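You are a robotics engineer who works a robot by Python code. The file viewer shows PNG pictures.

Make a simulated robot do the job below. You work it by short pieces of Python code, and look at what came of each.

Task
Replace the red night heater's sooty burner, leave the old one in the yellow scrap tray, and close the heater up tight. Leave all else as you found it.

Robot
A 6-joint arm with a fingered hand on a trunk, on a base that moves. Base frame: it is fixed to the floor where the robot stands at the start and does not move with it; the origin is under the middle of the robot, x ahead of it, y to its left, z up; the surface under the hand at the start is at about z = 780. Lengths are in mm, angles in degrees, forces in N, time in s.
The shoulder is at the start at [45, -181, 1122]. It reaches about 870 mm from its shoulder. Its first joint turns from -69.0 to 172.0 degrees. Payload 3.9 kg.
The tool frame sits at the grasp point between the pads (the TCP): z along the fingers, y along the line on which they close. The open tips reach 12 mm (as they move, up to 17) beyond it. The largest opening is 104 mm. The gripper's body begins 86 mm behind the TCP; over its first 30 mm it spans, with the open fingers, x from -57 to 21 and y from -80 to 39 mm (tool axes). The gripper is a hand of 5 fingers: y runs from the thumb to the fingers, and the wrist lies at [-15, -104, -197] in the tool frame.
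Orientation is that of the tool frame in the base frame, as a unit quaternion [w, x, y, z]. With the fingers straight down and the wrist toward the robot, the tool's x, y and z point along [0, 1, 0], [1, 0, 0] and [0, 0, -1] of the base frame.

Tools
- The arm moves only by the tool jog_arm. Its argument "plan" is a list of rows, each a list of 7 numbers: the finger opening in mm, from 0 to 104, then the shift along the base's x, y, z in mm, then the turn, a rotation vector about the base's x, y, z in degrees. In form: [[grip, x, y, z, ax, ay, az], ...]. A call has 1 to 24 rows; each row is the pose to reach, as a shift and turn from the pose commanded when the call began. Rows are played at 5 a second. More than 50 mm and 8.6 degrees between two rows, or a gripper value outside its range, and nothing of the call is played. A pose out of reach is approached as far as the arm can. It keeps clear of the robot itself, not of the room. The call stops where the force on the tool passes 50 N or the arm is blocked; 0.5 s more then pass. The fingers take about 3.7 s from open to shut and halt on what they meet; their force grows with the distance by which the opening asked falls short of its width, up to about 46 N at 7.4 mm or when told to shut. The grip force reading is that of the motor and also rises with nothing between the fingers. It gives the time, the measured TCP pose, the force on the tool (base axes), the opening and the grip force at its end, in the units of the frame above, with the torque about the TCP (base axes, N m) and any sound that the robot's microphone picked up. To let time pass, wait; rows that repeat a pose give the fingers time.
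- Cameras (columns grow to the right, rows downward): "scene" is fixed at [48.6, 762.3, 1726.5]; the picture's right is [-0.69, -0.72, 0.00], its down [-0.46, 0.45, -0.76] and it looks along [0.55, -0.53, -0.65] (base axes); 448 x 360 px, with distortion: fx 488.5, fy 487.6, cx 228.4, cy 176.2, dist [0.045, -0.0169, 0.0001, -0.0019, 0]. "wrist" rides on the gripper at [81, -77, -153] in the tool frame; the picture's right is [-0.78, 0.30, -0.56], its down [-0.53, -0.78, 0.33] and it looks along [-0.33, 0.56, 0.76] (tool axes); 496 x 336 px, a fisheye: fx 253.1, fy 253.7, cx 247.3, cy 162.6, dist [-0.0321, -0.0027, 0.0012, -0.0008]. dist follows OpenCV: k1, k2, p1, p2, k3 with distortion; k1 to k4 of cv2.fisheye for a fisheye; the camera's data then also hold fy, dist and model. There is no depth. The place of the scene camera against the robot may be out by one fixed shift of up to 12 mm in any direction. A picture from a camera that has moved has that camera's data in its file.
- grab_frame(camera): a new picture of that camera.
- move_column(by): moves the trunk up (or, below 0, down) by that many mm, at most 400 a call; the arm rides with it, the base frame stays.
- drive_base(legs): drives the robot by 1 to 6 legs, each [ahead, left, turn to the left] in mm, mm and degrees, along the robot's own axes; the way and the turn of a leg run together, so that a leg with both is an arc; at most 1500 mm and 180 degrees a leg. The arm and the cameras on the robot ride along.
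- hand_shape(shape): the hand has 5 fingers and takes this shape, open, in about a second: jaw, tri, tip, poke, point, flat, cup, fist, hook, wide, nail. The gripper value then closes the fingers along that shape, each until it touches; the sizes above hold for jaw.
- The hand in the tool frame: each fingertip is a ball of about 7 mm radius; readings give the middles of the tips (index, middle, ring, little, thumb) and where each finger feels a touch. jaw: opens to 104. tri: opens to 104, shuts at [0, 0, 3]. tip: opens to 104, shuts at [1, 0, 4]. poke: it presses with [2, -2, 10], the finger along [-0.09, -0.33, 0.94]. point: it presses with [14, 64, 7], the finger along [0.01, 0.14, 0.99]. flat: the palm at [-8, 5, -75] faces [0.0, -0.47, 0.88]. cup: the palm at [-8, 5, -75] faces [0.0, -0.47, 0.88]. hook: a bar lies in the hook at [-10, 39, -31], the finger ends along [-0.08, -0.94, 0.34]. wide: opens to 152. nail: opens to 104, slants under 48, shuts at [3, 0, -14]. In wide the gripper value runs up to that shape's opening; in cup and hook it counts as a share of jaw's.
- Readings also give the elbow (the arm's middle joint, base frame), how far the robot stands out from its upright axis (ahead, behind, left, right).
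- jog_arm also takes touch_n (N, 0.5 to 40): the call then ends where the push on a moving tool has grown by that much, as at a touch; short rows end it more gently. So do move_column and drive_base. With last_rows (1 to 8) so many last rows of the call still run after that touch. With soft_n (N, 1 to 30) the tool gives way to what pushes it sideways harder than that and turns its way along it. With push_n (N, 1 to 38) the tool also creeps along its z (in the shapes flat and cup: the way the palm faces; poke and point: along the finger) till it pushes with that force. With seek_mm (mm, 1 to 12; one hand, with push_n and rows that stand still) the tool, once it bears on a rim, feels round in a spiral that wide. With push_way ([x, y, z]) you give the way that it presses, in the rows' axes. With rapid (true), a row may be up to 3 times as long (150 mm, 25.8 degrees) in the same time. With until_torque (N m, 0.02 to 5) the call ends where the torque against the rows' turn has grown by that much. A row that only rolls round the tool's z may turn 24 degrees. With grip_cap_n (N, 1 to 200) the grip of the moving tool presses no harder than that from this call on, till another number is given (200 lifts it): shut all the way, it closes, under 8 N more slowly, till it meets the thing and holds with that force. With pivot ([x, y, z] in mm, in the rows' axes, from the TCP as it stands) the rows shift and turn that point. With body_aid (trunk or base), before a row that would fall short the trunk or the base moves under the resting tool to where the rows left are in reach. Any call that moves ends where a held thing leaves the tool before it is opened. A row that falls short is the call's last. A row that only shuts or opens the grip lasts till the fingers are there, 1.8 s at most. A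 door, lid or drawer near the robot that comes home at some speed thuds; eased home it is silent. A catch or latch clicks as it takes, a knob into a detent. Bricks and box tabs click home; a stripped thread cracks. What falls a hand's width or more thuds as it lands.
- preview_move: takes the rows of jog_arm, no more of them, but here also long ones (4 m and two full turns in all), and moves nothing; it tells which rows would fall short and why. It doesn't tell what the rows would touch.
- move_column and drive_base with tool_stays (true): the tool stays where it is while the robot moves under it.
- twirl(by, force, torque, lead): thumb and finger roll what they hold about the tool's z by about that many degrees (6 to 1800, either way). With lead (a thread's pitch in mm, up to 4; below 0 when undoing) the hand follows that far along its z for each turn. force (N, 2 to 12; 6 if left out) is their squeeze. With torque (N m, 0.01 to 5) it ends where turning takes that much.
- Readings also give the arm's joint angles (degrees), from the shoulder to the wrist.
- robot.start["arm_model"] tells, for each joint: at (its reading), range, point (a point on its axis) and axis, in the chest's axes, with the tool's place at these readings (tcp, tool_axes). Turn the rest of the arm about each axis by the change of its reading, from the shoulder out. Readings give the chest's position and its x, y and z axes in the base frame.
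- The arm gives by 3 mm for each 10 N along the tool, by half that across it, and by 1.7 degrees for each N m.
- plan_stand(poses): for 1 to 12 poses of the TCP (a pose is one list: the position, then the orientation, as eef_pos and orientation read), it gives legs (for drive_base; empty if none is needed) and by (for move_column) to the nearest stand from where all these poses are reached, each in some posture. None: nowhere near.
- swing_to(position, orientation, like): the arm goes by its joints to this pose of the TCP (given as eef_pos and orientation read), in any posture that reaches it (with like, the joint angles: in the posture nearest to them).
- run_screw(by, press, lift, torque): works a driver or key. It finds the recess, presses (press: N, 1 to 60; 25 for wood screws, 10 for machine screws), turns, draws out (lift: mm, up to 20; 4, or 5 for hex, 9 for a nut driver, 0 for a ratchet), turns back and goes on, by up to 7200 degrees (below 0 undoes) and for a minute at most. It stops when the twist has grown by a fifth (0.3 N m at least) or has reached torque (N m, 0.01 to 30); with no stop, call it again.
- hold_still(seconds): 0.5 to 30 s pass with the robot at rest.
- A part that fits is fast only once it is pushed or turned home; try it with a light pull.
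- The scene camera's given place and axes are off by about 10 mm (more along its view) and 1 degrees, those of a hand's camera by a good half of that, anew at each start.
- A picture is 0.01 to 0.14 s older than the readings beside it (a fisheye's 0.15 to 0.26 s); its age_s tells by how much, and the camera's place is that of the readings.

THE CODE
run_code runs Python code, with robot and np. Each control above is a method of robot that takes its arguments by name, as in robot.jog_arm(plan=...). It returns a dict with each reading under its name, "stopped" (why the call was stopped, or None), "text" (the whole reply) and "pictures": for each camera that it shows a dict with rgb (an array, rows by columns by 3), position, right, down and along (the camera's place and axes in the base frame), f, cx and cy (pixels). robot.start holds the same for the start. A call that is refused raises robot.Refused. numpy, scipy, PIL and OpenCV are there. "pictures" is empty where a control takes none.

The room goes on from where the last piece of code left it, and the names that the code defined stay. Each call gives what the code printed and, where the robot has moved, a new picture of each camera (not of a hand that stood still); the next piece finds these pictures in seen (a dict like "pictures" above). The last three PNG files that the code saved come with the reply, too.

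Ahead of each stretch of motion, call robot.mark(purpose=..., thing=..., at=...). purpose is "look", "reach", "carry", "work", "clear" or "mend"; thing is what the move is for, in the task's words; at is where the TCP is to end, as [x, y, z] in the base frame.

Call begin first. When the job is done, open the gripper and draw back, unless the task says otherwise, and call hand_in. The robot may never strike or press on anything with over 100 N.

Request:
begin()

```text
The code runs in /workdir/runs/start0.
time: 0.0
eef_pos: [589.7, -162.0, 951.8]
orientation: [-0.001, 0.707, 0.707, 0.0]
force: [0.2, -0.6, 0.6]
wrist_torque: [0.04, 0.0, 0.01]
gripper_width: 103.8
grasp_force: 0.1
shape: jaw
fingertips: [[5.7, 57.8, 2.7], [-10.1, 58.9, 4.3], [-28.5, 58.9, 0.3], [-42.6, 57.1, -19.0], [-0.6, -58.4, 2.1]]
joint angles: [52.6, -13.1, 0.0, 102.3, -13.8, -109.9, -3.0]
elbow: [293.0, -105.4, 914.3]
trunk travel left (down, up): [-232.0, 226.0]
robot x, y, heading: [1.4, -2.3, -0.1]
stands out: [664.0, 284.0, 284.0, 284.0]
chest position: [8.3, -2.0, 1125.8]
chest axes: [[0.9907, 0.0002, -0.136], [0.0, 1.0, 0.0015], [0.136, -0.0015, 0.9907]]
at 0 s; pictures: scene, wrist
```

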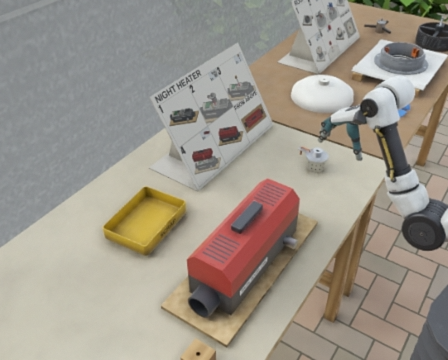

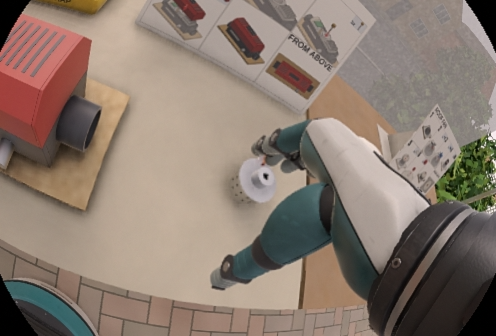

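```python
from PIL import Image
import cv2
print(robot.start.keys())
for k,v in robot.start.items():
    if k not in('pictures','text'): print(k,v)
P=robot.start['pictures']
for c in P:
    print(c,{k:v for k,v in P[c].items() if k!='rgb'})
def up(img,box=None,s=3,name='a.png'):
    if box: img=img[box[1]:box[3],box[0]:box[2]]
    o=cv2.resize(np.ascontiguousarray(img),None,fx=s,fy=s,interpolation=cv2.INTER_CUBIC)
    Image.fromarray(np.clip(o,0,255).astype(np.uint8)).save(name)
up(P['scene']['rgb'],None,3,'a.png')
up(P['scene']['rgb'],(140,35,290,195),7,'b.png')
up(P['wrist']['rgb'],None,3,'c.png')
```

```text
dict_keys(['stopped', 'text', 'time', 'eef_pos', 'orientation', 'force', 'wrist_torque', 'gripper_width', 'grasp_force', 'shape', 'fingertips', 'joint angles', 'elbow', 'trunk travel left (down, up)', 'robot x, y, heading', 'stands out', 'chest position', 'chest axes', 'pictures', 'arm_model'])
stopped None
time 0.0
eef_pos [589.7, -162.0, 951.8]
orientation [-0.001, 0.707, 0.707, 0.0]
force [0.2, -0.6, 0.6]
wrist_torque [0.04, 0.0, 0.01]
gripper_width 103.8
grasp_force 0.1
shape jaw
fingertips [[5.7, 57.8, 2.7], [-10.1, 58.9, 4.3], [-28.5, 58.9, 0.3], [-42.6, 57.1, -19.0], [-0.6, -58.4, 2.1]]
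joint angles [52.6, -13.1, 0.0, 102.3, -13.8, -109.9, -3.0]
elbow [293.0, -105.4, 914.3]
trunk travel left (down, up) [-232.0, 226.0]
robot x, y, heading [1.4, -2.3, -0.1]
stands out [664.0, 284.0, 284.0, 284.0]
chest position [8.3, -2.0, 1125.8]
chest axes [[0.9907, 0.0002, -0.136], [0.0, 1.0, 0.0015], [0.136, -0.0015, 0.9907]]
arm_model {'at': [52.65, -13.1, 0.0, 102.31, -13.82, -109.88, -2.96], 'range': [[-66.0, 170.0], [-23.0, 147.0], [0.0, 0.0], [2.0, 144.0], [-164.0, 164.0], [-115.0, 115.0], [-172.0, 172.0]], 'point': [[37.2, -109.9, 1.0], [37.2, -179.6, 1.1], [114.2, -157.2, -57.4], [312.0, -104.9, -170.2], [379.7, -102.9, -94.7], [465.1, -174.3, 89.4], [503.9, -174.4, 50.4]], 'axis': [[-0.0002, -1.0, 0.0015], [-0.6048, -0.0011, -0.7963], [0.0, 0.0, 0.0], [0.1803, -0.9742, -0.1356], [0.4256, -0.0471, 0.9037], [-0.0368, -0.9987, -0.0347], [0.7056, -0.0014, -0.7086]], 'slides': [False, False, False, False, False, False, False], 'tcp': [595.6, -159.6, -91.7], 'tool_axes': [[0.0002, 1.0, -0.0018], [0.9906, 0.0, 0.137], [0.137, -0.0018, -0.9906]]}
scene {'position': array([  48.6,  762.3, 1726.5]), 'right': array([-0.6939, -0.7201,  0.    ]), 'down': array([-0.4646,  0.4477, -0.764 ]), 'along': array([ 0.5501, -0.5301, -0.6452]), 'f': 488.5, 'cx': 228.4, 'cy': 176.2, 'fy': 487.6, 'dist': array([ 0.045 , -0.0169,  0.0001, -0.0019,  0.    ]), 'model': 'radial', 'age_s': 0.032}
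wrist {'position': array([ 511.7,  -80.8, 1105.6]), 'right': array([ 0.2965, -0.7764,  0.5563]), 'down': array([-0.7765, -0.535 , -0.3329]), 'along': array([ 0.5561, -0.3333, -0.7613]), 'f': 253.1, 'cx': 247.3, 'cy': 162.6, 'fy': 253.7, 'dist': array([-0.0321, -0.0027,  0.0012, -0.0008]), 'model': 'fisheye', 'age_s': 0.211}
at 0 s; pictures: a.png, b.png, c.png
```

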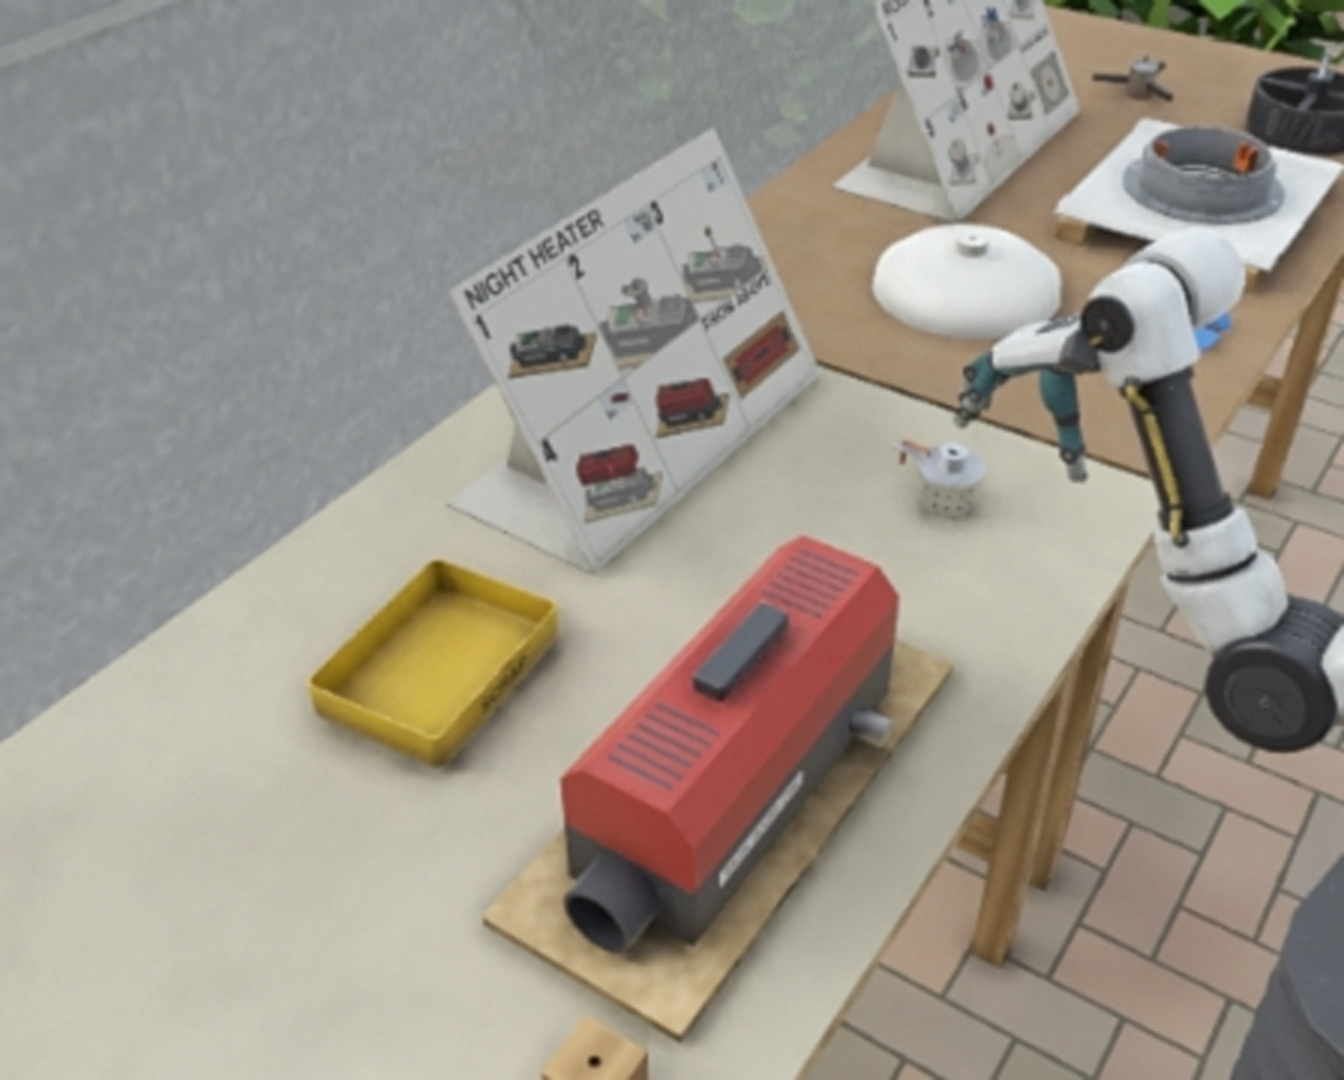

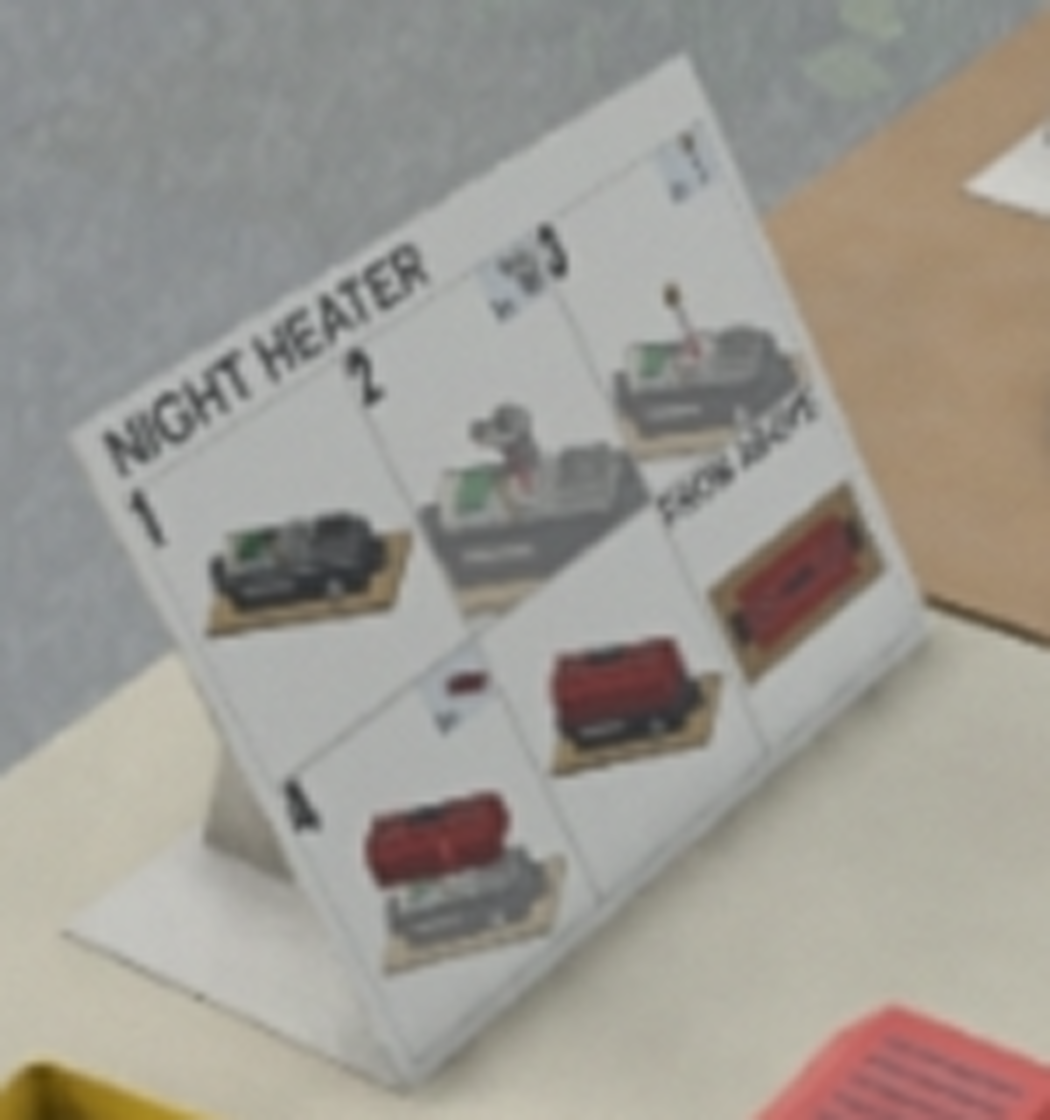

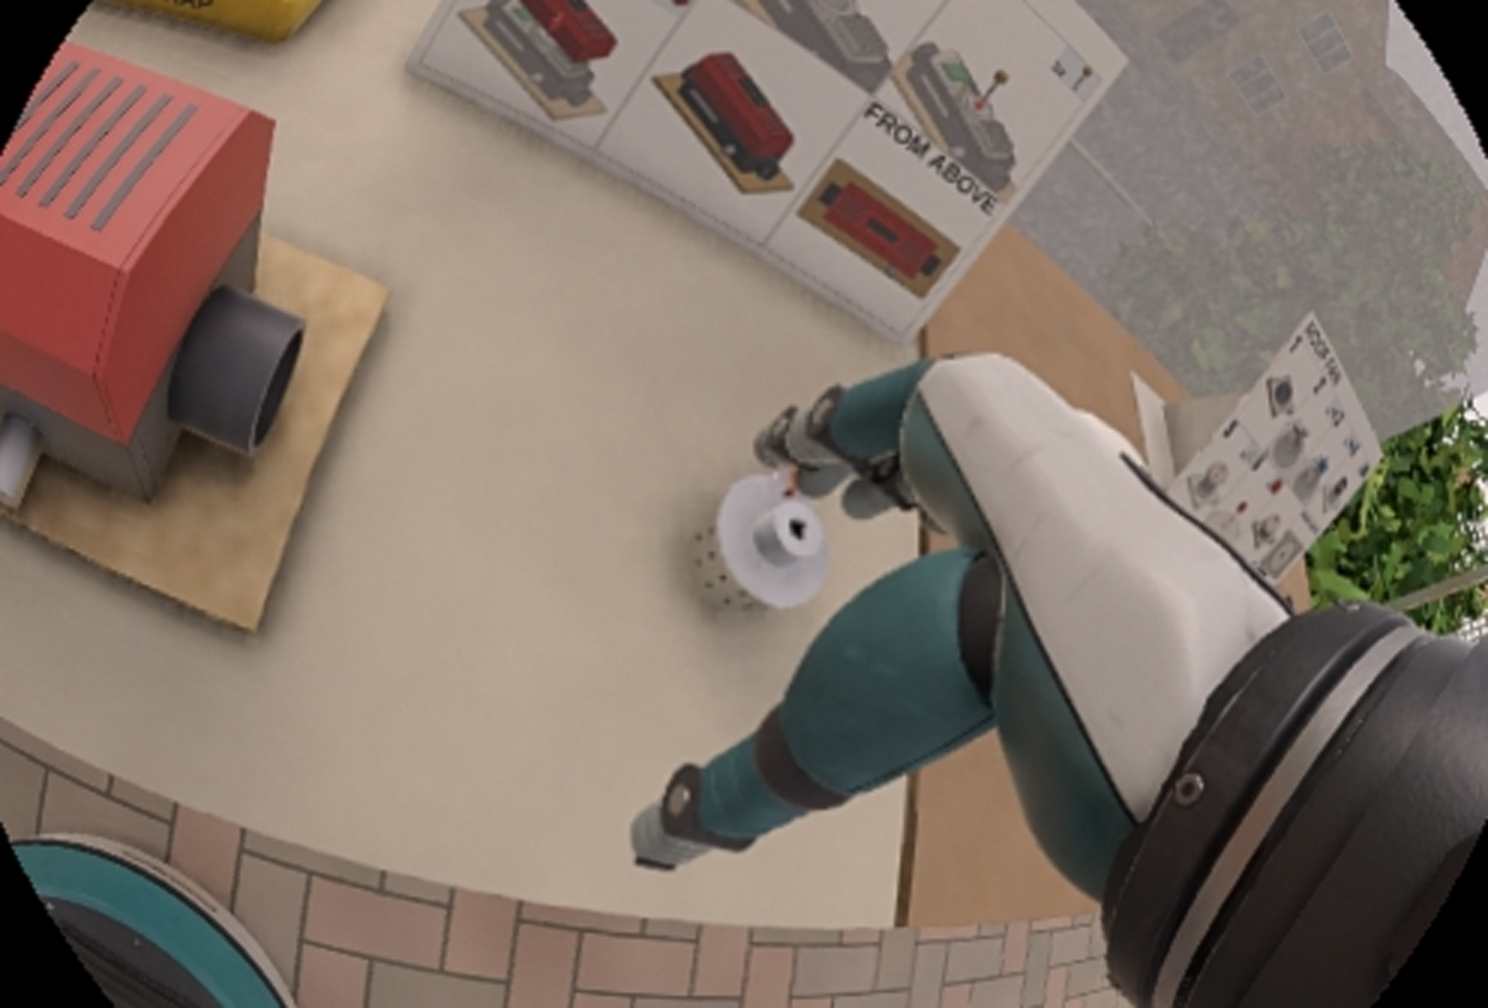

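```python
from scipy.spatial.transform import Rotation as Rot
from scipy.optimize import least_squares
def KD(c):
    return np.array([[c['f'],0,c['cx']],[0,c['fy'],c['cy']],[0,0,1.]]), np.array(c['dist'],float)
def Rc(c): return np.array([c['right'],c['down'],c['along']],float)
def ray(c,uv):
    K,D=KD(c); p=np.array(uv,float).reshape(-1,1,2)
    n=(cv2.fisheye.undistortPoints(p,K,D) if c['model']=='fisheye' else cv2.undistortPoints(p,K,D)).reshape(-1,2)
    d=np.c_[n,np.ones(len(n))]@Rc(c); d/=np.linalg.norm(d,axis=1)[:,None]
    return d[0] if np.ndim(uv)==1 else d
def proj(c,X):
    K,D=KD(c); X=np.array(X,float); p=(X.reshape(-1,3)-c['position'])@Rc(c).T
    if c['model']=='fisheye':
        r=np.hypot(p[:,0],p[:,1]); th=np.arctan2(r,p[:,2]); td=th*(1+D[0]*th**2+D[1]*th**4+D[2]*th**6+D[3]*th**8)
        uv=np.c_[K[0,0]*td*p[:,0]/np.maximum(r,1e-9)+K[0,2],K[1,1]*td*p[:,1]/np.maximum(r,1e-9)+K[1,2]]
    else:
        uv=cv2.projectPoints(p.reshape(-1,1,3),np.zeros(3),np.zeros(3),K,D)[0].reshape(-1,2)
    return uv[0] if X.ndim==1 else uv
def onz(c,uv,z):
    d=ray(c,uv); return c['position']+d*(z-c['position'][2])/d[2]
def tri(obs):
    A=np.zeros((3,3));b=np.zeros(3)
    for c,uv in obs:
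        d=ray(c,uv);M=np.eye(3)-np.outer(d,d);A+=M;b+=M@c['position']
    X=np.linalg.solve(A,b)
    return X,[np.round(proj(c,X)-uv,1) for c,uv in obs]
def grab(cam,n=6):
    L=[robot.grab_frame(camera=cam) for i in range(n)]
    L=[l['pictures'][cam] for l in L]
    c=dict(L[-1]); c['rgb']=np.mean([l['rgb'].astype(np.float32) for l in L],0)
    return c
def zoom(c,box,s,name,pts=None,step=10,gain=1.0):
    img=c['rgb'] if isinstance(c,dict) else c
    img=np.ascontiguousarray(img[box[1]:box[3],box[0]:box[2]]).astype(np.float32)
    o=cv2.resize(img,None,fx=s,fy=s,interpolation=cv2.INTER_CUBIC)
    o=np.clip(255*(np.clip(o,0,255)/255)**(1/gain),0,255).astype(np.uint8)
    for u in range((box[0]+step-1)//step*step,box[2],step):
        x=int((u-box[0]+.5)*s); cv2.line(o,(x,0),(x,8),(255,255,0),1); cv2.putText(o,str(u),(x-12,20),0,.38,(255,255,0),1)
    for v in range((box[1]+step-1)//step*step,box[3],step):
        y=int((v-box[1]+.5)*s); cv2.line(o,(0,y),(8,y),(255,255,0),1); cv2.putText(o,str(v),(10,y+4),0,.38,(255,255,0),1)
    if pts is not None:
        for p in pts:
            cv2.circle(o,(int(round((p[0]-box[0]+.5)*s-.5)),int(round((p[1]-box[1]+.5)*s-.5))),1,(0,255,0),-1)
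    Image.fromarray(o).save(name)
np.set_printoptions(precision=2,suppress=True)
S0=grab('scene');W0=grab('wrist')
f=lambda x,y:(np.array([x,y])+.5)/3-.5
print('board far near corner',tri([(S0,f(953,665)),(W0,f(256,627))]))
print('burner top',tri([(S0,f(953,452)),(W0,f(797,529))]))
print('card corner',tri([(S0,f(820,375)),(W0,f(905,343))]),tri([(S0,f(595,570)),(W0,f(408,68))]))
print('cover corner',tri([(S0,f(899,597)),(W0,f(101,373))]),tri([(S0,f(879,566)),(W0,f(126,272))]),tri([(S0,f(804,536)),(W0,f(250,107))]),tri([(S0,f(893,648)),(W0,f(126,443))]))
for n,p,z in [('board',(484,918),790),('board',(681,1034),790),('board',(953,665),790),('tray',(310,684),815),('tray',(437,561),815),('tray',(558,603),815),('tray',(437,740),815),('block',(594,1061),820),('edge',(800,1078),780),('edge',(1148,545),780),('edge far',(0,742),780),('edgefar',(470,402),780)]:
    print(n,onz(S0,f(*p),z))
zoom(S0,(160,165,330,360),6,'a.png')
zoom(S0,(285,130,345,185),16,'b.png',step=5)
zoom(W0,(215,135,305,220),11,'c.png',step=5)
```

```text
board far near corner (array([547.92, -44.91, 793.31]), [array([-1. , -0.4]), array([-0.3,  2.3])])
burner top (array([ 691.64, -220.42,  858.48]), [array([0.1, 0.2]), array([ 0.3, -0.4])])
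card corner (array([ 930.58, -296.38,  796.52]), [array([0. , 0.2]), array([ 0.3, -0.1])]) (array([867.53,  94.62, 785.08]), [array([0.1, 0.3]), array([ 0.3, -0.4])])
cover corner (array([564.85,  22.85, 907.24]), [array([-0.3, -0.2]), array([-0.4,  0.9])]) (array([584.74,  26.65, 930.3 ]), [array([0., 0.]), array([-0., -0.])]) (array([653.25,  42.38, 929.71]), [array([0. , 0.1]), array([ 0.1, -0.1])]) (array([564.75,  24.92, 851.01]), [array([-0.8, -0.5]), array([-0.7,  2.3])])
board [626.19 416.33 790.  ]
board [454.27 376.11 790.  ]
board [546.94 -48.45 790.  ]
tray [901.11 386.51 815.  ]
tray [955.01 213.47 815.  ]
tray [832.   169.23 815.  ]
tray [774.47 347.04 815.  ]
block [467.43 443.82 820.  ]
edge [377.57 335.79 780.  ]
edge [ 522.59 -326.99  780.  ]
edge far [1057.15  595.81  780.  ]
edgefar [1181.59    4.87  780.  ]
at 0 s; pictures: a.png, b.png, c.png
```

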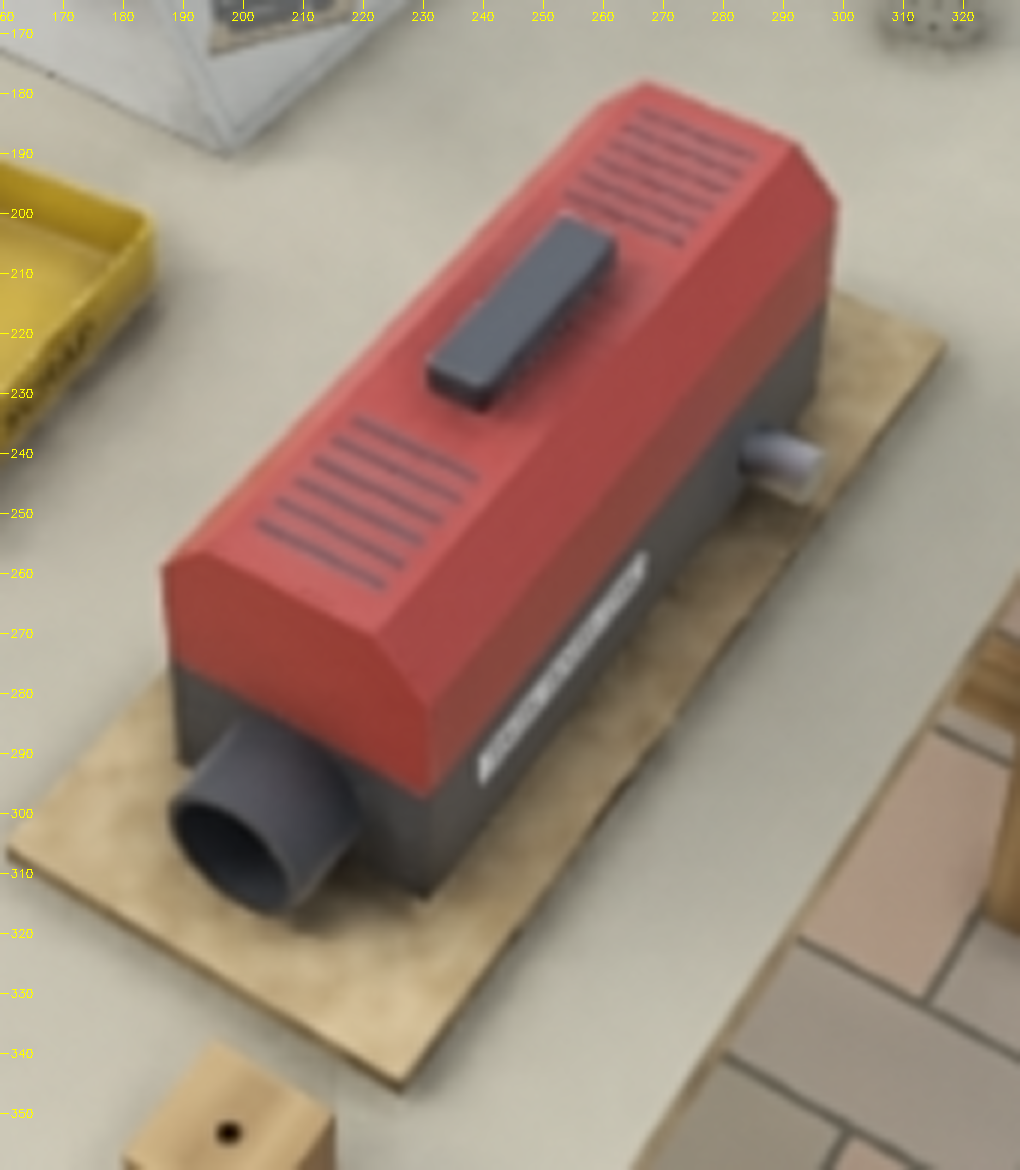

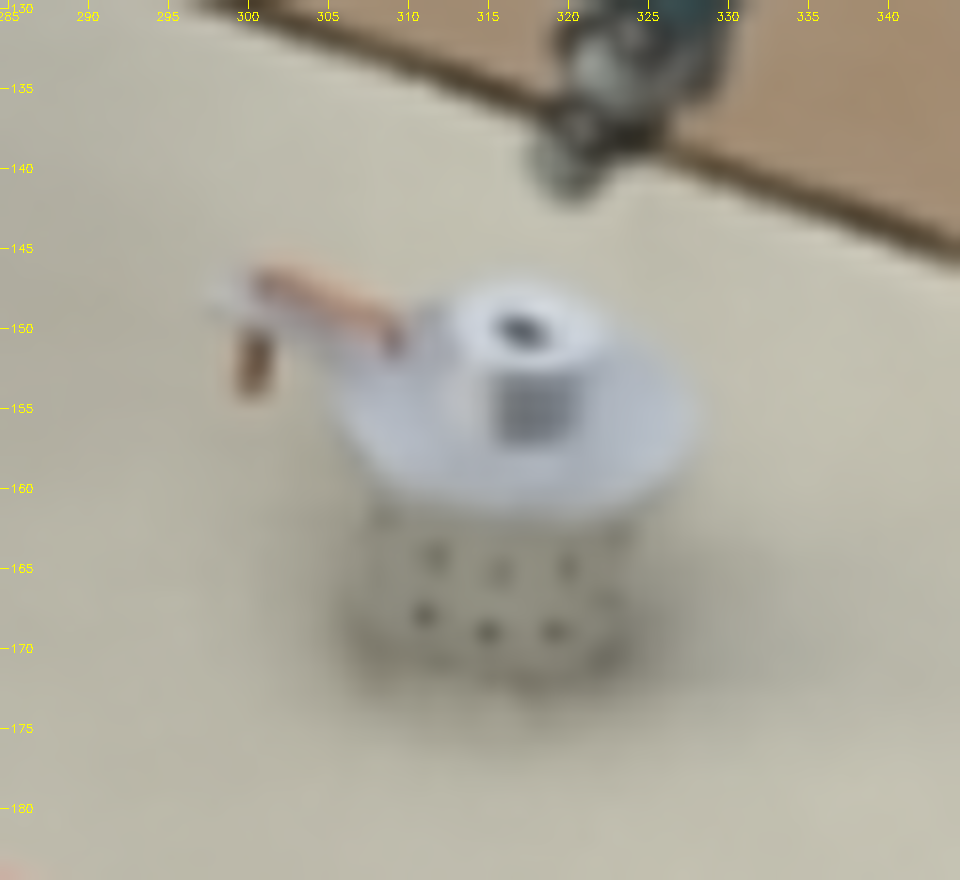

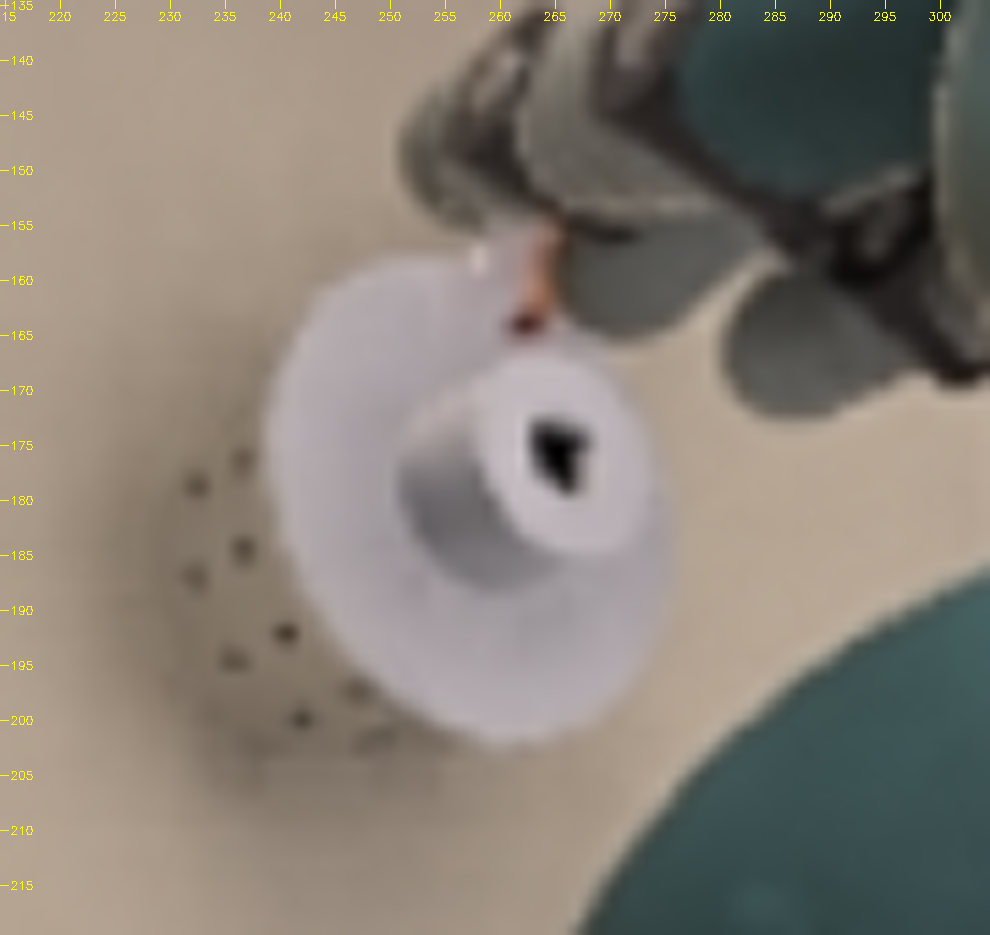

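```python
for n,p,z in [('top',(221.5,270.5),930),('top',(194,255),930),('top',(267.5,178),930),('top',(292.5,188.3),930),('h',(230.5,225.5),946),('h',(239.3,229.7),946),('h',(262.2,203.8),946),('h',(253.7,200),946),('hb',(239.3,233.3),930),('low',(230.5,297.7),851),('low',(188,274.7),851),('bot',(230.3,314.5),792),('ll',(0,359),780),('l',(100,359),780),('l',(180,359),780)]:
    print(n,onz(S0,p,z))
R0=np.array([[0,1,0],[1,0,0],[0,0,-1.]]).T
def Rz(a): return Rot.from_euler('z',a,degrees=True).as_matrix()
def Rt(yaw): return Rz(yaw)@R0
def quat(R):
    q=Rot.from_matrix(R).as_quat(); return [float(q[3]),float(q[0]),float(q[1]),float(q[2])]
def q2R(q): return Rot.from_quat([q[1],q[2],q[3],q[0]]).as_matrix()
def T(u,v,z): return Rz(12.3)@np.array([u,v,z],float)
poses=[(T(612,55,940),12.3),(T(612,55,1040),12.3),(T(612,55,870),12.3),(T(629,-363,850),12.3),(T(551,334,860),12.3),(T(890,88,850),12.3),(T(690,450,870),12.3)]
r=robot.plan_stand(poses=[list(map(float,p))+quat(Rt(y)) for p,y in poses]);print(r['text'])
r=robot.plan_stand(poses=[list(map(float,p))+quat(Rt(y)) for p,y in poses[:-1]]);print(r['text'])
AM=robot.start['arm_model']
def fk(q):
    R=np.eye(3);t=np.zeros(3);pts=[]
    for i in range(7):
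        p=np.array(AM['point'][i]);a=np.array(AM['axis'][i])
        pts.append(R@p+t)
        if np.linalg.norm(a)<.5: continue
        Ri=Rot.from_rotvec(a/np.linalg.norm(a)*np.radians(q[i]-AM['at'][i])).as_matrix()
        t=R@(p-Ri@p)+t;R=R@Ri
    return R@np.array(AM['tcp'])+t,R@np.array(AM['tool_axes']).T,np.array(pts)
def ik(p,R,cp,cR,q0=None):
    idx=[0,1,3,4,5,6]
    pl=cR.T@(p-cp);Rl=cR.T@R
    def full(x):
        q=np.zeros(7);q[idx]=x;return q
    def res(x):
        a,b,_=fk(full(x));return np.r_[a-pl,300*Rot.from_matrix(b@Rl.T).as_rotvec()]
    rg=np.array(AM['range'])[idx]
    x0=np.clip(np.array(q0 if q0 is not None else AM['at'])[idx],rg[:,0]+.1,rg[:,1]-.1)
    s=least_squares(res,x0,bounds=(rg[:,0],rg[:,1]))
    q=full(s.x);return q,np.linalg.norm(s.fun),fk(q)[2]@cR.T+cp
cp0=np.array(robot.start['chest position']);cR0=np.array(robot.start['chest axes']).T
for (bu,bv,hd,dz) in [(120,200,12.3,0),(120,200,12.3,100),(120,280,12.3,100),(100,200,30,100),(100,200,30,180)]:
    print(bu,bv,hd,dz)
    cp=T(bu,bv,0)+Rz(hd)@cp0+[0,0,dz];cR=Rz(hd)@cR0
    for p,y in poses:
        q,e,pts=ik(p,Rt(y),cp,cR);print('  ',p.round(),q.round(),round(e,1),(Rz(-12.3)@pts[3]).round())
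Rs=q2R(robot.start['orientation']);ps=np.array(robot.start['eef_pos'])
tips=np.array(robot.start['fingertips'])@Rs.T+ps
zoom(W0,(190,120,330,300),6,'a.png',pts=proj(W0,tips))
zoom(S0,(300,100,380,180),10,'b.png',pts=proj(S0,tips))
```

```text
top [521.   326.65 930.  ]
top [591.6  340.15 930.  ]
top [654.36  41.91 930.  ]
top [585.31  26.57 930.  ]
h [588.97 235.1  946.  ]
h [566.44 230.09 946.  ]
h [588.01 133.55 946.  ]
h [610.66 138.41 946.  ]
hb [569.29 226.92 930.  ]
low [501.1  319.83 851.  ]
low [611.33 345.41 851.  ]
bot [500.04 321.2  792.  ]
ll [760.73 727.88 780.  ]
l [617.16 582.29 780.  ]
l [501.84 464.28 780.  ]
legs: None
by: None
legs: None
by: None
120 200 12.3 0
   [586. 184. 940.] [  42.  -23.    0.  121.  -25. -115.  -13.] 7.9 [361. 148. 886.]
   [ 586.  184. 1040.] [  53.  -23.    0.  116.  -29. -115.  -12.] 61.3 [404. 148. 929.]
   [586. 184. 870.] [  31.  -23.    0.  121.  -23. -105.  -12.] 3.1 [315. 148. 855.]
   [ 692. -221.  850.] [ 22.  64.   0.  88.  65. -66.  -2.] 0.0 [ 229. -280.  991.]
   [467. 444. 860.] [  34.  -23.    0.  110.    1. -108.    1.] 231.0 [326. 148. 861.]
   [851. 276. 850.] [ 75. -11.   0.  31. -11. -62.  11.] 0.0 [ 477.   81. 1025.]
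   [578. 587. 870.] [ 92. -23.   0.   2.  13. -59.  13.] 233.7 [ 471.  148. 1119.]
120 200 12.3 100
   [586. 184. 940.] [  27.  -23.    0.  120.  -22. -100.  -11.] 1.6 [294. 148. 944.]
   [ 586.  184. 1040.] [  42.  -23.    0.  121.  -25. -115.  -13.] 7.9 [361. 148. 986.]
   [586. 184. 870.] [ 18. -21.   0. 116. -19. -88.  -9.] 0.0 [252. 139. 924.]
   [ 692. -221.  850.] [ 20.  54.   0.  80.  59. -60. -10.] 0.0 [ 236. -250. 1038.]
   [467. 444. 860.] [ 21. -23.   0. 102.   1. -86.  -5.] 217.4 [264. 148. 932.]
   [851. 276. 850.] [ 77. -10.   0.   8. -13. -41.  16.] 7.0 [ 480.   77. 1132.]
   [578. 587. 870.] [ 79. -23.   0.   2.  10. -44.  10.] 223.3 [ 464.  148. 1153.]
120 280 12.3 100
   [586. 184. 940.] [  26.   -1.    0.  124.   -1. -105.   -1.] 0.0 [298. 104. 917.]
   [ 586.  184. 1040.] [  38.   -3.    0.  125.   -5. -115.   -3.] 28.3 [358. 116. 951.]
   [586. 184. 870.] [ 18.  -1.   0. 119.  -1. -92.  -0.] 0.0 [253. 104. 901.]
   [ 692. -221.  850.] [ 38.  52.   0.  53.  62. -63. -32.] 0.0 [ 293. -163. 1062.]
   [467. 444. 860.] [ 16. -23.   0. 112.  -4. -89.  -7.] 160.4 [241. 228. 925.]
   [851. 276. 850.] [ 77.  -3.   0.  10.  -4. -42.   5.] 4.7 [ 485.  117. 1131.]
   [578. 587. 870.] [ 79. -23.   0.   2.  -1. -48.  17.] 178.3 [ 464.  228. 1154.]
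100 200 30 100
   [586. 184. 940.] [  17.   13.    0.  132.    1. -107.   20.] 0.0 [301.  -6. 909.]
   [ 586.  184. 1040.] [  25.   36.    0.  140.   29. -115.   40.] 26.9 [ 362. -109.  974.]
   [586. 184. 870.] [  9.  11.   0. 126.  -1. -92.  21.] 0.0 [252. -10. 898.]
   [ 692. -221.  850.] [-42. 100.   0.  61. 164. -23. -51.] 28.0 [ 358. -251. 1235.]
   [467. 444. 860.] [ 22. -23.   0. 104. -20. -87.  10.] 124.1 [259. 196. 934.]
   [851. 276. 850.] [ 59.   9.   0.  43.  -2. -59.  13.] 0.0 [ 475.   76. 1041.]
   [578. 587. 870.] [ 61. -23.   0.  37. -27. -66.  37.] 95.2 [ 408.  243. 1062.]
100 200 30 180
   [586. 184. 940.] [  8.  11.   0. 125.  -2. -90.  21.] 0.0 [246. -10. 977.]
   [ 586.  184. 1040.] [  21.   14.    0.  133.    2. -111.   20.] 0.0 [318.  -3. 995.]
   [586. 184. 870.] [  3.   9.   0. 116.  -4. -76.  21.] 0.0 [216.  -7. 973.]
   [ 692. -221.  850.] [-24.  77.   0.  72.  96. -20. -10.] 0.0 [ 284. -270. 1222.]
   [467. 444. 860.] [ 15. -23.   0.  94. -23. -69.  14.] 107.6 [ 226.  185. 1004.]
   [851. 276. 850.] [ 68.   8.   0.  10.  -6. -34.  16.] 1.3 [ 498.   89. 1166.]
   [578. 587. 870.] [ 67. -23.   0.   2. -44. -41.  62.] 70.5 [ 424.  249. 1174.]
at 0 s; pictures: scene, wrist, a.png, b.png
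```

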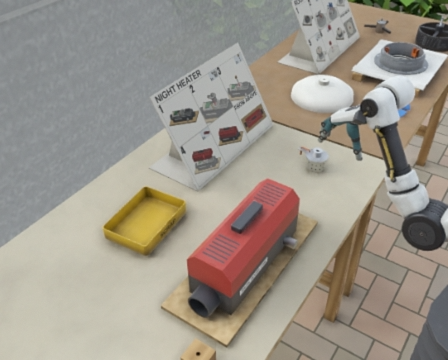

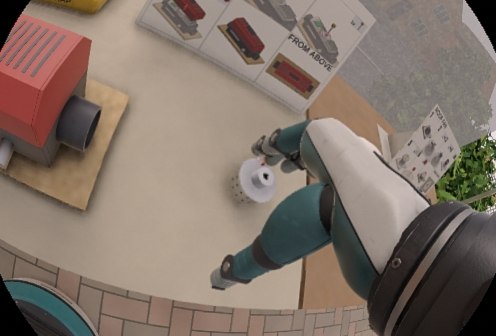

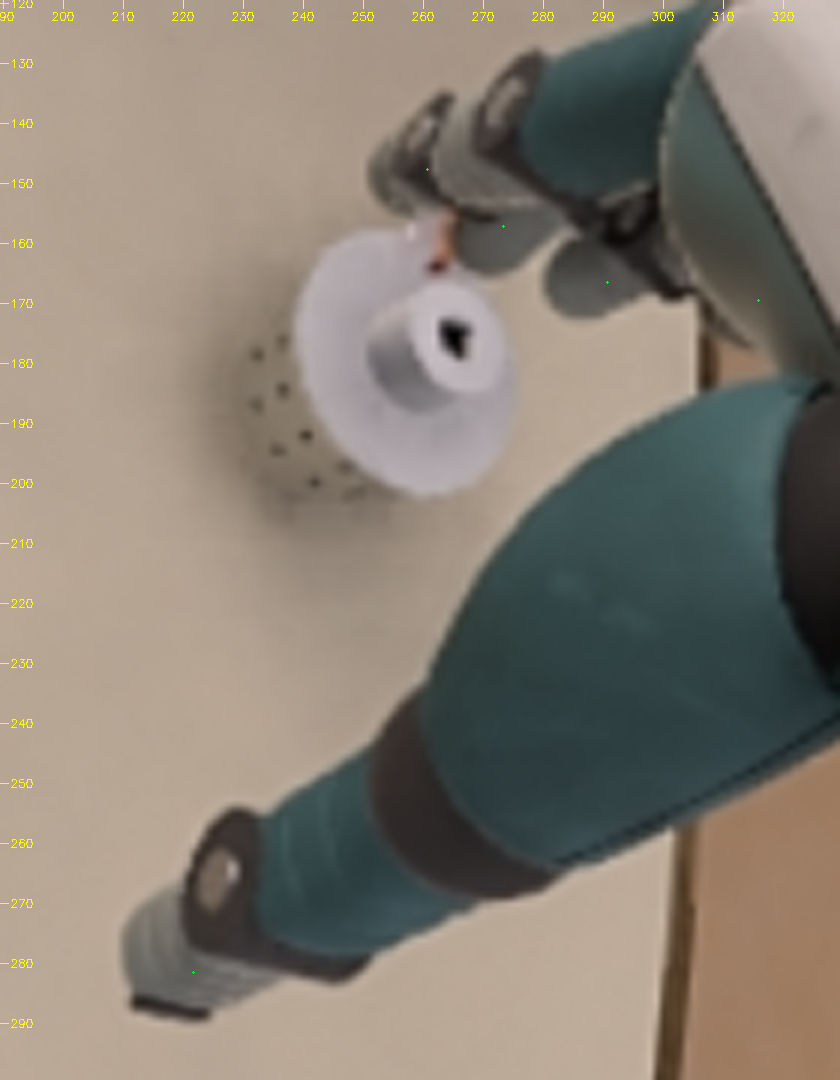

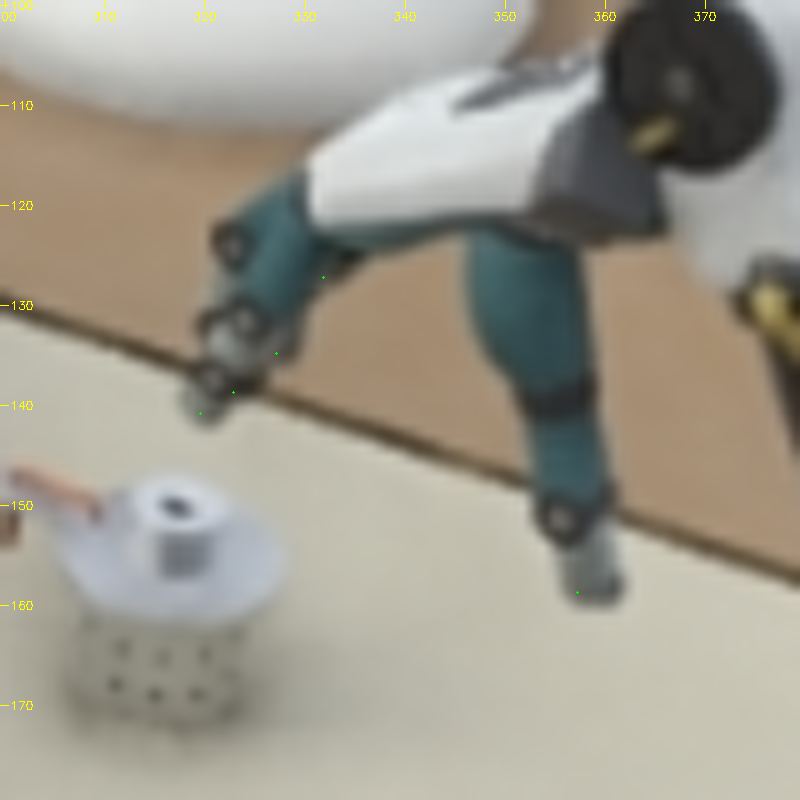

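```python
import time
print(onz(S0,(300.8,147),845),onz(S0,(309,150),845),onz(S0,(317.2,150.2),858))
_P=np.array(AM['point']);_A=np.array(AM['axis']);_A[[0,1,3,4,5,6]]/=np.linalg.norm(_A[[0,1,3,4,5,6]],axis=1)[:,None]
_K=[np.array([[0,-a[2],a[1]],[a[2],0,-a[0]],[-a[1],a[0],0]]) for a in _A];_K2=[k@k for k in _K]
_at=np.array(AM['at']);_rg=np.array(AM['range']);_tcp=np.array(AM['tcp']);_tR=np.array(AM['tool_axes']).T;IDX=[0,1,3,4,5,6]
def fk2(q):
    R=np.eye(3);t=np.zeros(3);pts=[];ax=[]
    for i in IDX:
        pts.append(R@_P[i]+t);ax.append(R@_A[i])
        a=np.radians(q[i]-_at[i]);Ri=np.eye(3)+np.sin(a)*_K[i]+(1-np.cos(a))*_K2[i]
        t=R@(_P[i]-Ri@_P[i])+t;R=R@Ri
    return R@_tcp+t,R@_tR,np.array(pts),np.array(ax)
def ik2(p,R,cp,cR,q0=None):
    pl=cR.T@(p-cp);Rl=cR.T@R;q=np.array(q0 if q0 is not None else [30,15,0,90,15,-80,0],float)
    for it in range(25):
        a,b,pts,ax=fk2(q);e=np.r_[pl-a,200*cv2.Rodrigues(Rl@b.T)[0].ravel()]
        if np.linalg.norm(e)<.5:break
        J=np.r_[np.cross(ax,a-pts).T,200*ax.T]
        d=np.degrees(np.linalg.solve(J.T@J+100*np.eye(6),J.T@e));d*=min(1,25/np.abs(d).max())
        q[IDX]+=d;q=np.clip(q,_rg[:,0],_rg[:,1])
    m=np.minimum(q-_rg[:,0],_rg[:,1]-q);m[3]=min((q[3]-10)/2,144-q[3]);m=m[IDX].min()
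    er=np.linalg.norm(e)
    return q,(m if er<1 else -er),pts@cR.T+cp
groups={'A':[(612,55,940,0)],'A2':[(612,55,1030,0)],'E':[(612,55,870,0)],'D':[(551,334,860,y) for y in(60,85)],'F':[(885,88,855,y) for y in (0,)],'G':[(629,-363,845,-65)],'Bl':[(690,430,870,30)],'Br':[(775,-230,870,0)]}
t0=time.time();out=[]
for bu in (80,125):
  for bv in (120,180,240,300,360):
    for hd in (0,15,30,45,60):
      for dz in (90,150):
        cp=T(bu,bv,0)+Rz(hd+12.3)@cp0+[0,0,dz];cR=Rz(hd+12.3)@cR0
        ms={g:max(ik2(T(*x[:3]),Rt(x[3]+12.3),cp,cR)[1] for x in L) for g,L in groups.items()}
        out.append((min(v for g,v in ms.items() if g[0]!='B'),bu,bv,hd,dz,{g:round(v) for g,v in ms.items()}))
out.sort(key=lambda x:-x[0])
for o in out[:15]:print(o)
print(time.time()-t0)
```

```text
[ 747.2  -213.49  845.  ] [ 720.62 -219.49  845.  ] [ 693.38 -221.56  858.  ]
(np.float64(5.342728346318484), 80, 300, 15, 90, {'A': 14, 'A2': 10, 'E': 20, 'D': 5, 'F': 10, 'G': 9, 'Bl': -17, 'Br': 7})
(np.float64(-9.354678618021806), 80, 240, 15, 150, {'A': 20, 'A2': 5, 'E': 28, 'D': 4, 'F': -9, 'G': 28, 'Bl': -56, 'Br': 17})
(np.float64(-12.464450104428177), 80, 300, 15, 150, {'A': 19, 'A2': 12, 'E': 28, 'D': 10, 'F': -12, 'G': 18, 'Bl': 0, 'Br': -29})
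(np.float64(-17.96065925435959), 125, 240, 15, 150, {'A': 11, 'A2': 3, 'E': 20, 'D': -18, 'F': 19, 'G': 35, 'Bl': -119, 'Br': 28})
(np.float64(-18.02153233078339), 125, 360, 0, 150, {'A': 23, 'A2': 11, 'E': 31, 'D': 2, 'F': -18, 'G': -10, 'Bl': -158, 'Br': -56})
(np.float64(-30.397849369133404), 80, 240, 15, 90, {'A': 11, 'A2': -30, 'E': 21, 'D': 2, 'F': 10, 'G': 33, 'Bl': -79, 'Br': 23})
(np.float64(-39.9397009185822), 125, 360, 0, 90, {'A': 15, 'A2': 1, 'E': 24, 'D': -40, 'F': 5, 'G': 13, 'Bl': -190, 'Br': -39})
(np.float64(-41.582296470038195), 80, 360, 0, 90, {'A': 16, 'A2': 2, 'E': 27, 'D': -17, 'F': -42, 'G': -34, 'Bl': -130, 'Br': -68})
(np.float64(-41.91335583227865), 80, 180, 15, 150, {'A': 20, 'A2': 3, 'E': 24, 'D': -42, 'F': -12, 'G': 34, 'Bl': -107, 'Br': 25})
(np.float64(-43.09131214606988), 125, 300, 15, 90, {'A': -38, 'A2': -43, 'E': 12, 'D': -15, 'F': 24, 'G': -17, 'Bl': -78, 'Br': 24})
(np.float64(-43.09498959886749), 125, 300, 15, 150, {'A': 11, 'A2': -43, 'E': 20, 'D': 7, 'F': 19, 'G': -16, 'Bl': -54, 'Br': 19})
(np.float64(-51.673191066202456), 80, 300, 0, 150, {'A': 22, 'A2': 7, 'E': 26, 'D': -45, 'F': -52, 'G': 5, 'Bl': -180, 'Br': -49})
(np.float64(-55.700583978153205), 125, 240, 15, 90, {'A': 6, 'A2': -48, 'E': 12, 'D': -47, 'F': 24, 'G': -56, 'Bl': -147, 'Br': 32})
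(np.float64(-57.38881257261407), 80, 360, 0, 150, {'A': 26, 'A2': 11, 'E': 37, 'D': 5, 'F': -57, 'G': -46, 'Bl': -104, 'Br': -86})
(np.float64(-66.93465530691348), 80, 360, 15, 150, {'A': -15, 'A2': -67, 'E': 30, 'D': 21, 'F': -22, 'G': -41, 'Bl': 7, 'Br': -89})
2.1150546073913574
at 0 s; pictures: none, as the robot has not moved
```

```python
groups={'A':[(612,55,940,0)],'A2':[(612,55,1030,0)],'E':[(612,55,870,0)],'D':[(551,334,860,y) for y in(60,85)],'F':[(885,100,855,y) for y in (0,)],'G':[(629,-363,845,-72)],'Bl':[(730,390,870,35),(690,420,870,50),(720,380,870,50)],'Br':[(779,-215,870,0)]}
out=[]
for bu in (80,100,120):
  for bv in (240,260,280,300,320):
    for hd in (10,15,20,25,30):
      for dz in (70,100,130):
        cp=T(bu,bv,0)+Rz(hd+12.3)@cp0+[0,0,dz];cR=Rz(hd+12.3)@cR0
        ms={g:max(ik2(T(*x[:3]),Rt(x[3]+12.3),cp,cR)[1] for x in L) for g,L in groups.items()}
        out.append((min(v for g,v in ms.items() if g!='Br'),min(v for g,v in ms.items() if g!='Bl'),bu,bv,hd,dz,{g:round(v) for g,v in ms.items()}))
for k in (0,1):
    out.sort(key=lambda x:-x[k])
    for o in out[:6]:print(o[2:])
    print()
bu,bv,hd,dz=100,290,16,105
cp=T(bu,bv,0)+Rz(hd+12.3)@cp0+[0,0,dz];cR=Rz(hd+12.3)@cR0
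for g,L in groups.items():
    for x in L:
        q,m,pts=ik2(T(*x[:3]),Rt(x[3]+12.3),cp,cR);print(g,x,q.round(),round(m),(Rz(-12.3)@pts[2]).round())
```

```text
(80, 240, 20, 130, {'A': 14, 'A2': 7, 'E': 22, 'D': 10, 'F': 12, 'G': 12, 'Bl': 12, 'Br': 24})
(100, 280, 15, 130, {'A': 13, 'A2': 6, 'E': 21, 'D': 6, 'F': 14, 'G': 27, 'Bl': 9, 'Br': 20})
(80, 300, 15, 100, {'A': 15, 'A2': 10, 'E': 21, 'D': 6, 'F': 9, 'G': 23, 'Bl': 12, 'Br': 11})
(80, 240, 20, 100, {'A': 11, 'A2': 6, 'E': 18, 'D': 5, 'F': 15, 'G': 34, 'Bl': 11, 'Br': 26})
(80, 300, 15, 70, {'A': 13, 'A2': 10, 'E': 18, 'D': 5, 'F': 12, 'G': 14, 'Bl': 12, 'Br': 15})
(100, 300, 10, 130, {'A': 17, 'A2': 9, 'E': 25, 'D': 5, 'F': 5, 'G': 21, 'Bl': 6, 'Br': 11})

(80, 240, 20, 130, {'A': 14, 'A2': 7, 'E': 22, 'D': 10, 'F': 12, 'G': 12, 'Bl': 12, 'Br': 24})
(100, 280, 15, 130, {'A': 13, 'A2': 6, 'E': 21, 'D': 6, 'F': 14, 'G': 27, 'Bl': 9, 'Br': 20})
(80, 300, 15, 100, {'A': 15, 'A2': 10, 'E': 21, 'D': 6, 'F': 9, 'G': 23, 'Bl': 12, 'Br': 11})
(80, 240, 20, 100, {'A': 11, 'A2': 6, 'E': 18, 'D': 5, 'F': 15, 'G': 34, 'Bl': 11, 'Br': 26})
(80, 300, 15, 70, {'A': 13, 'A2': 10, 'E': 18, 'D': 5, 'F': 12, 'G': 14, 'Bl': 12, 'Br': 15})
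(100, 300, 10, 130, {'A': 17, 'A2': 9, 'E': 25, 'D': 5, 'F': 5, 'G': 21, 'Bl': 6, 'Br': 11})

A (612, 55, 940, 0) [ -5.  63.   0. 134.  31. -77.  56.] 10 [ 272. -156. 1074.]
A2 (612, 55, 1030, 0) [ 15.  62.   0. 138.  46. -97.  53.] -23 [ 310. -180. 1183.]
E (612, 55, 870, 0) [ -4.  42.   0. 127.  20. -78.  40.] 17 [237. -90. 980.]
D (551, 334, 860, 60) [  16.  -21.    0.  121.    5. -102.  -44.] 2 [231. 262. 925.]
D (551, 334, 860, 85) [  21.  -12.    0.  116.   24. -113.  -55.] 2 [276. 224. 919.]
F (885, 100, 855, 0) [ 58.  15.   0.  45.   5. -60.   7.] 18 [ 471.  121. 1044.]
G (629, -363, 845, -72) [  1.  67.   0.  67.  33. -64.  80.] 28 [ 292. -160. 1093.]
Bl (730, 390, 870, 35) [ 41. -16.   0.  81.  -5. -79. -15.] 7 [359. 273. 978.]
Bl (690, 420, 870, 50) [ 39. -20.   0.  85.  -0. -84. -29.] 3 [341. 287. 975.]
Bl (720, 380, 870, 50) [ 41. -12.   0.  83.   7. -85. -29.] 11 [370. 252. 974.]
Br (779, -215, 870, 0) [ 40.  51.   0.  52.  51. -60. -15.] 21 [ 395.  -84. 1068.]
at 0 s; pictures: none, as the robot has not moved
```

```python
robot.mark(purpose='reach',thing="red night heater's cover",at=[588,184,940])
r=robot.move_column(by=110);print(r['text'])
```

```text
time: 1.9
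eef_pos: [589.0, -162.4, 1060.0]
orientation: [0.0, 0.707, 0.707, -0.001]
force: [-1.4, 0.8, -0.1]
wrist_torque: [0.01, 0.0, 0.0]
gripper_width: 103.8
grasp_force: 0.1
shape: jaw
fingertips: [[5.7, 57.8, 2.7], [-10.1, 58.9, 4.3], [-28.5, 58.9, 0.3], [-42.6, 57.1, -19.0], [-0.6, -58.4, 2.1]]
joint angles: [48.8, -11.8, 0.0, 96.0, -12.2, -105.6, -1.4]
elbow: [275.7, -113.3, 1037.6]
trunk travel left (down, up): [-342.0, 116.0]
robot x, y, heading: [1.4, -2.3, -0.1]
stands out: [665.0, 284.0, 284.0, 284.0]
chest position: [-17.2, -3.2, 1237.3]
chest axes: [[0.9993, 0.0001, -0.0385], [0.0, 1.0, 0.0016], [0.0385, -0.0016, 0.9993]]
at 2 s; pictures: scene, wrist
```

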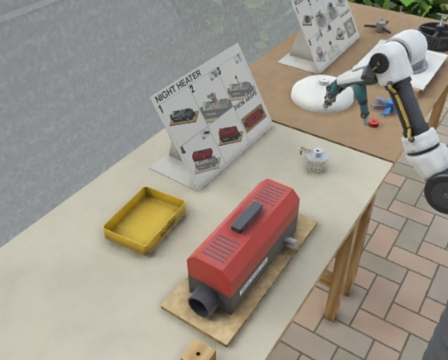

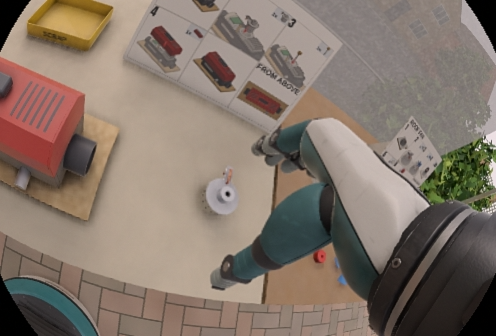

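```python
def snap(n=6):
    global S,W,ST
    ST=robot.grab_frame(camera='wrist')
    W=grab('wrist',n);S=grab('scene',n)
    return S,W
S1,W1=snap();print(ST.keys())
LOG=[dict(S=S0,W=W0,r=robot.start),dict(S=S1,W=W1,r=r)]
cp1=np.array(r['chest position'])-[1.4,-2.3,0];cR1=np.array(r['chest axes']).T
out=[]
for bu in (70,85,100,115,130):
  for bv in (240,260,280,300,320):
    for hd in (10,14,18,22,26):
        cp=T(bu,bv,0)+Rz(hd+12.3)@cp1;cR=Rz(hd+12.3)@cR1
        ms={g:max(ik2(T(*x[:3]),Rt(x[3]+12.3),cp,cR)[1] for x in L) for g,L in groups.items()}
        out.append((min(v for g,v in ms.items() if g!='Br'),bu,bv,hd,{g:round(v) for g,v in ms.items()}))
out.sort(key=lambda x:-x[0])
for o in out[:8]:print(o[1:])
zoom(W1,(120,0,350,135),6,'a.png')
zoom(W1,(190,155,255,225),14,'b.png',step=5)
```

```text
dict_keys(['stopped', 'text', 'taken', 'pictures'])
(100, 260, 18, {'A': 15, 'A2': 10, 'E': 22, 'D': 7, 'F': 8, 'G': 29, 'Bl': 11, 'Br': 21})
(100, 280, 18, {'A': 15, 'A2': 9, 'E': 22, 'D': 7, 'F': 8, 'G': 26, 'Bl': 13, 'Br': 17})
(115, 260, 18, {'A': 12, 'A2': 6, 'E': 19, 'D': 6, 'F': 15, 'G': 32, 'Bl': 10, 'Br': 24})
(85, 240, 22, {'A': 15, 'A2': 10, 'E': 23, 'D': 10, 'F': 5, 'G': 31, 'Bl': 14, 'Br': 22})
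(115, 280, 14, {'A': 15, 'A2': 7, 'E': 22, 'D': 5, 'F': 10, 'G': 27, 'Bl': 8, 'Br': 19})
(115, 300, 14, {'A': 15, 'A2': 9, 'E': 22, 'D': 4, 'F': 10, 'G': 23, 'Bl': 10, 'Br': 14})
(130, 280, 14, {'A': 12, 'A2': 6, 'E': 19, 'D': 4, 'F': 16, 'G': 29, 'Bl': 6, 'Br': 23})
(130, 260, 18, {'A': 9, 'A2': 2, 'E': 17, 'D': 5, 'F': 20, 'G': 34, 'Bl': 8, 'Br': 28})
at 2 s; pictures: a.png, b.png
```

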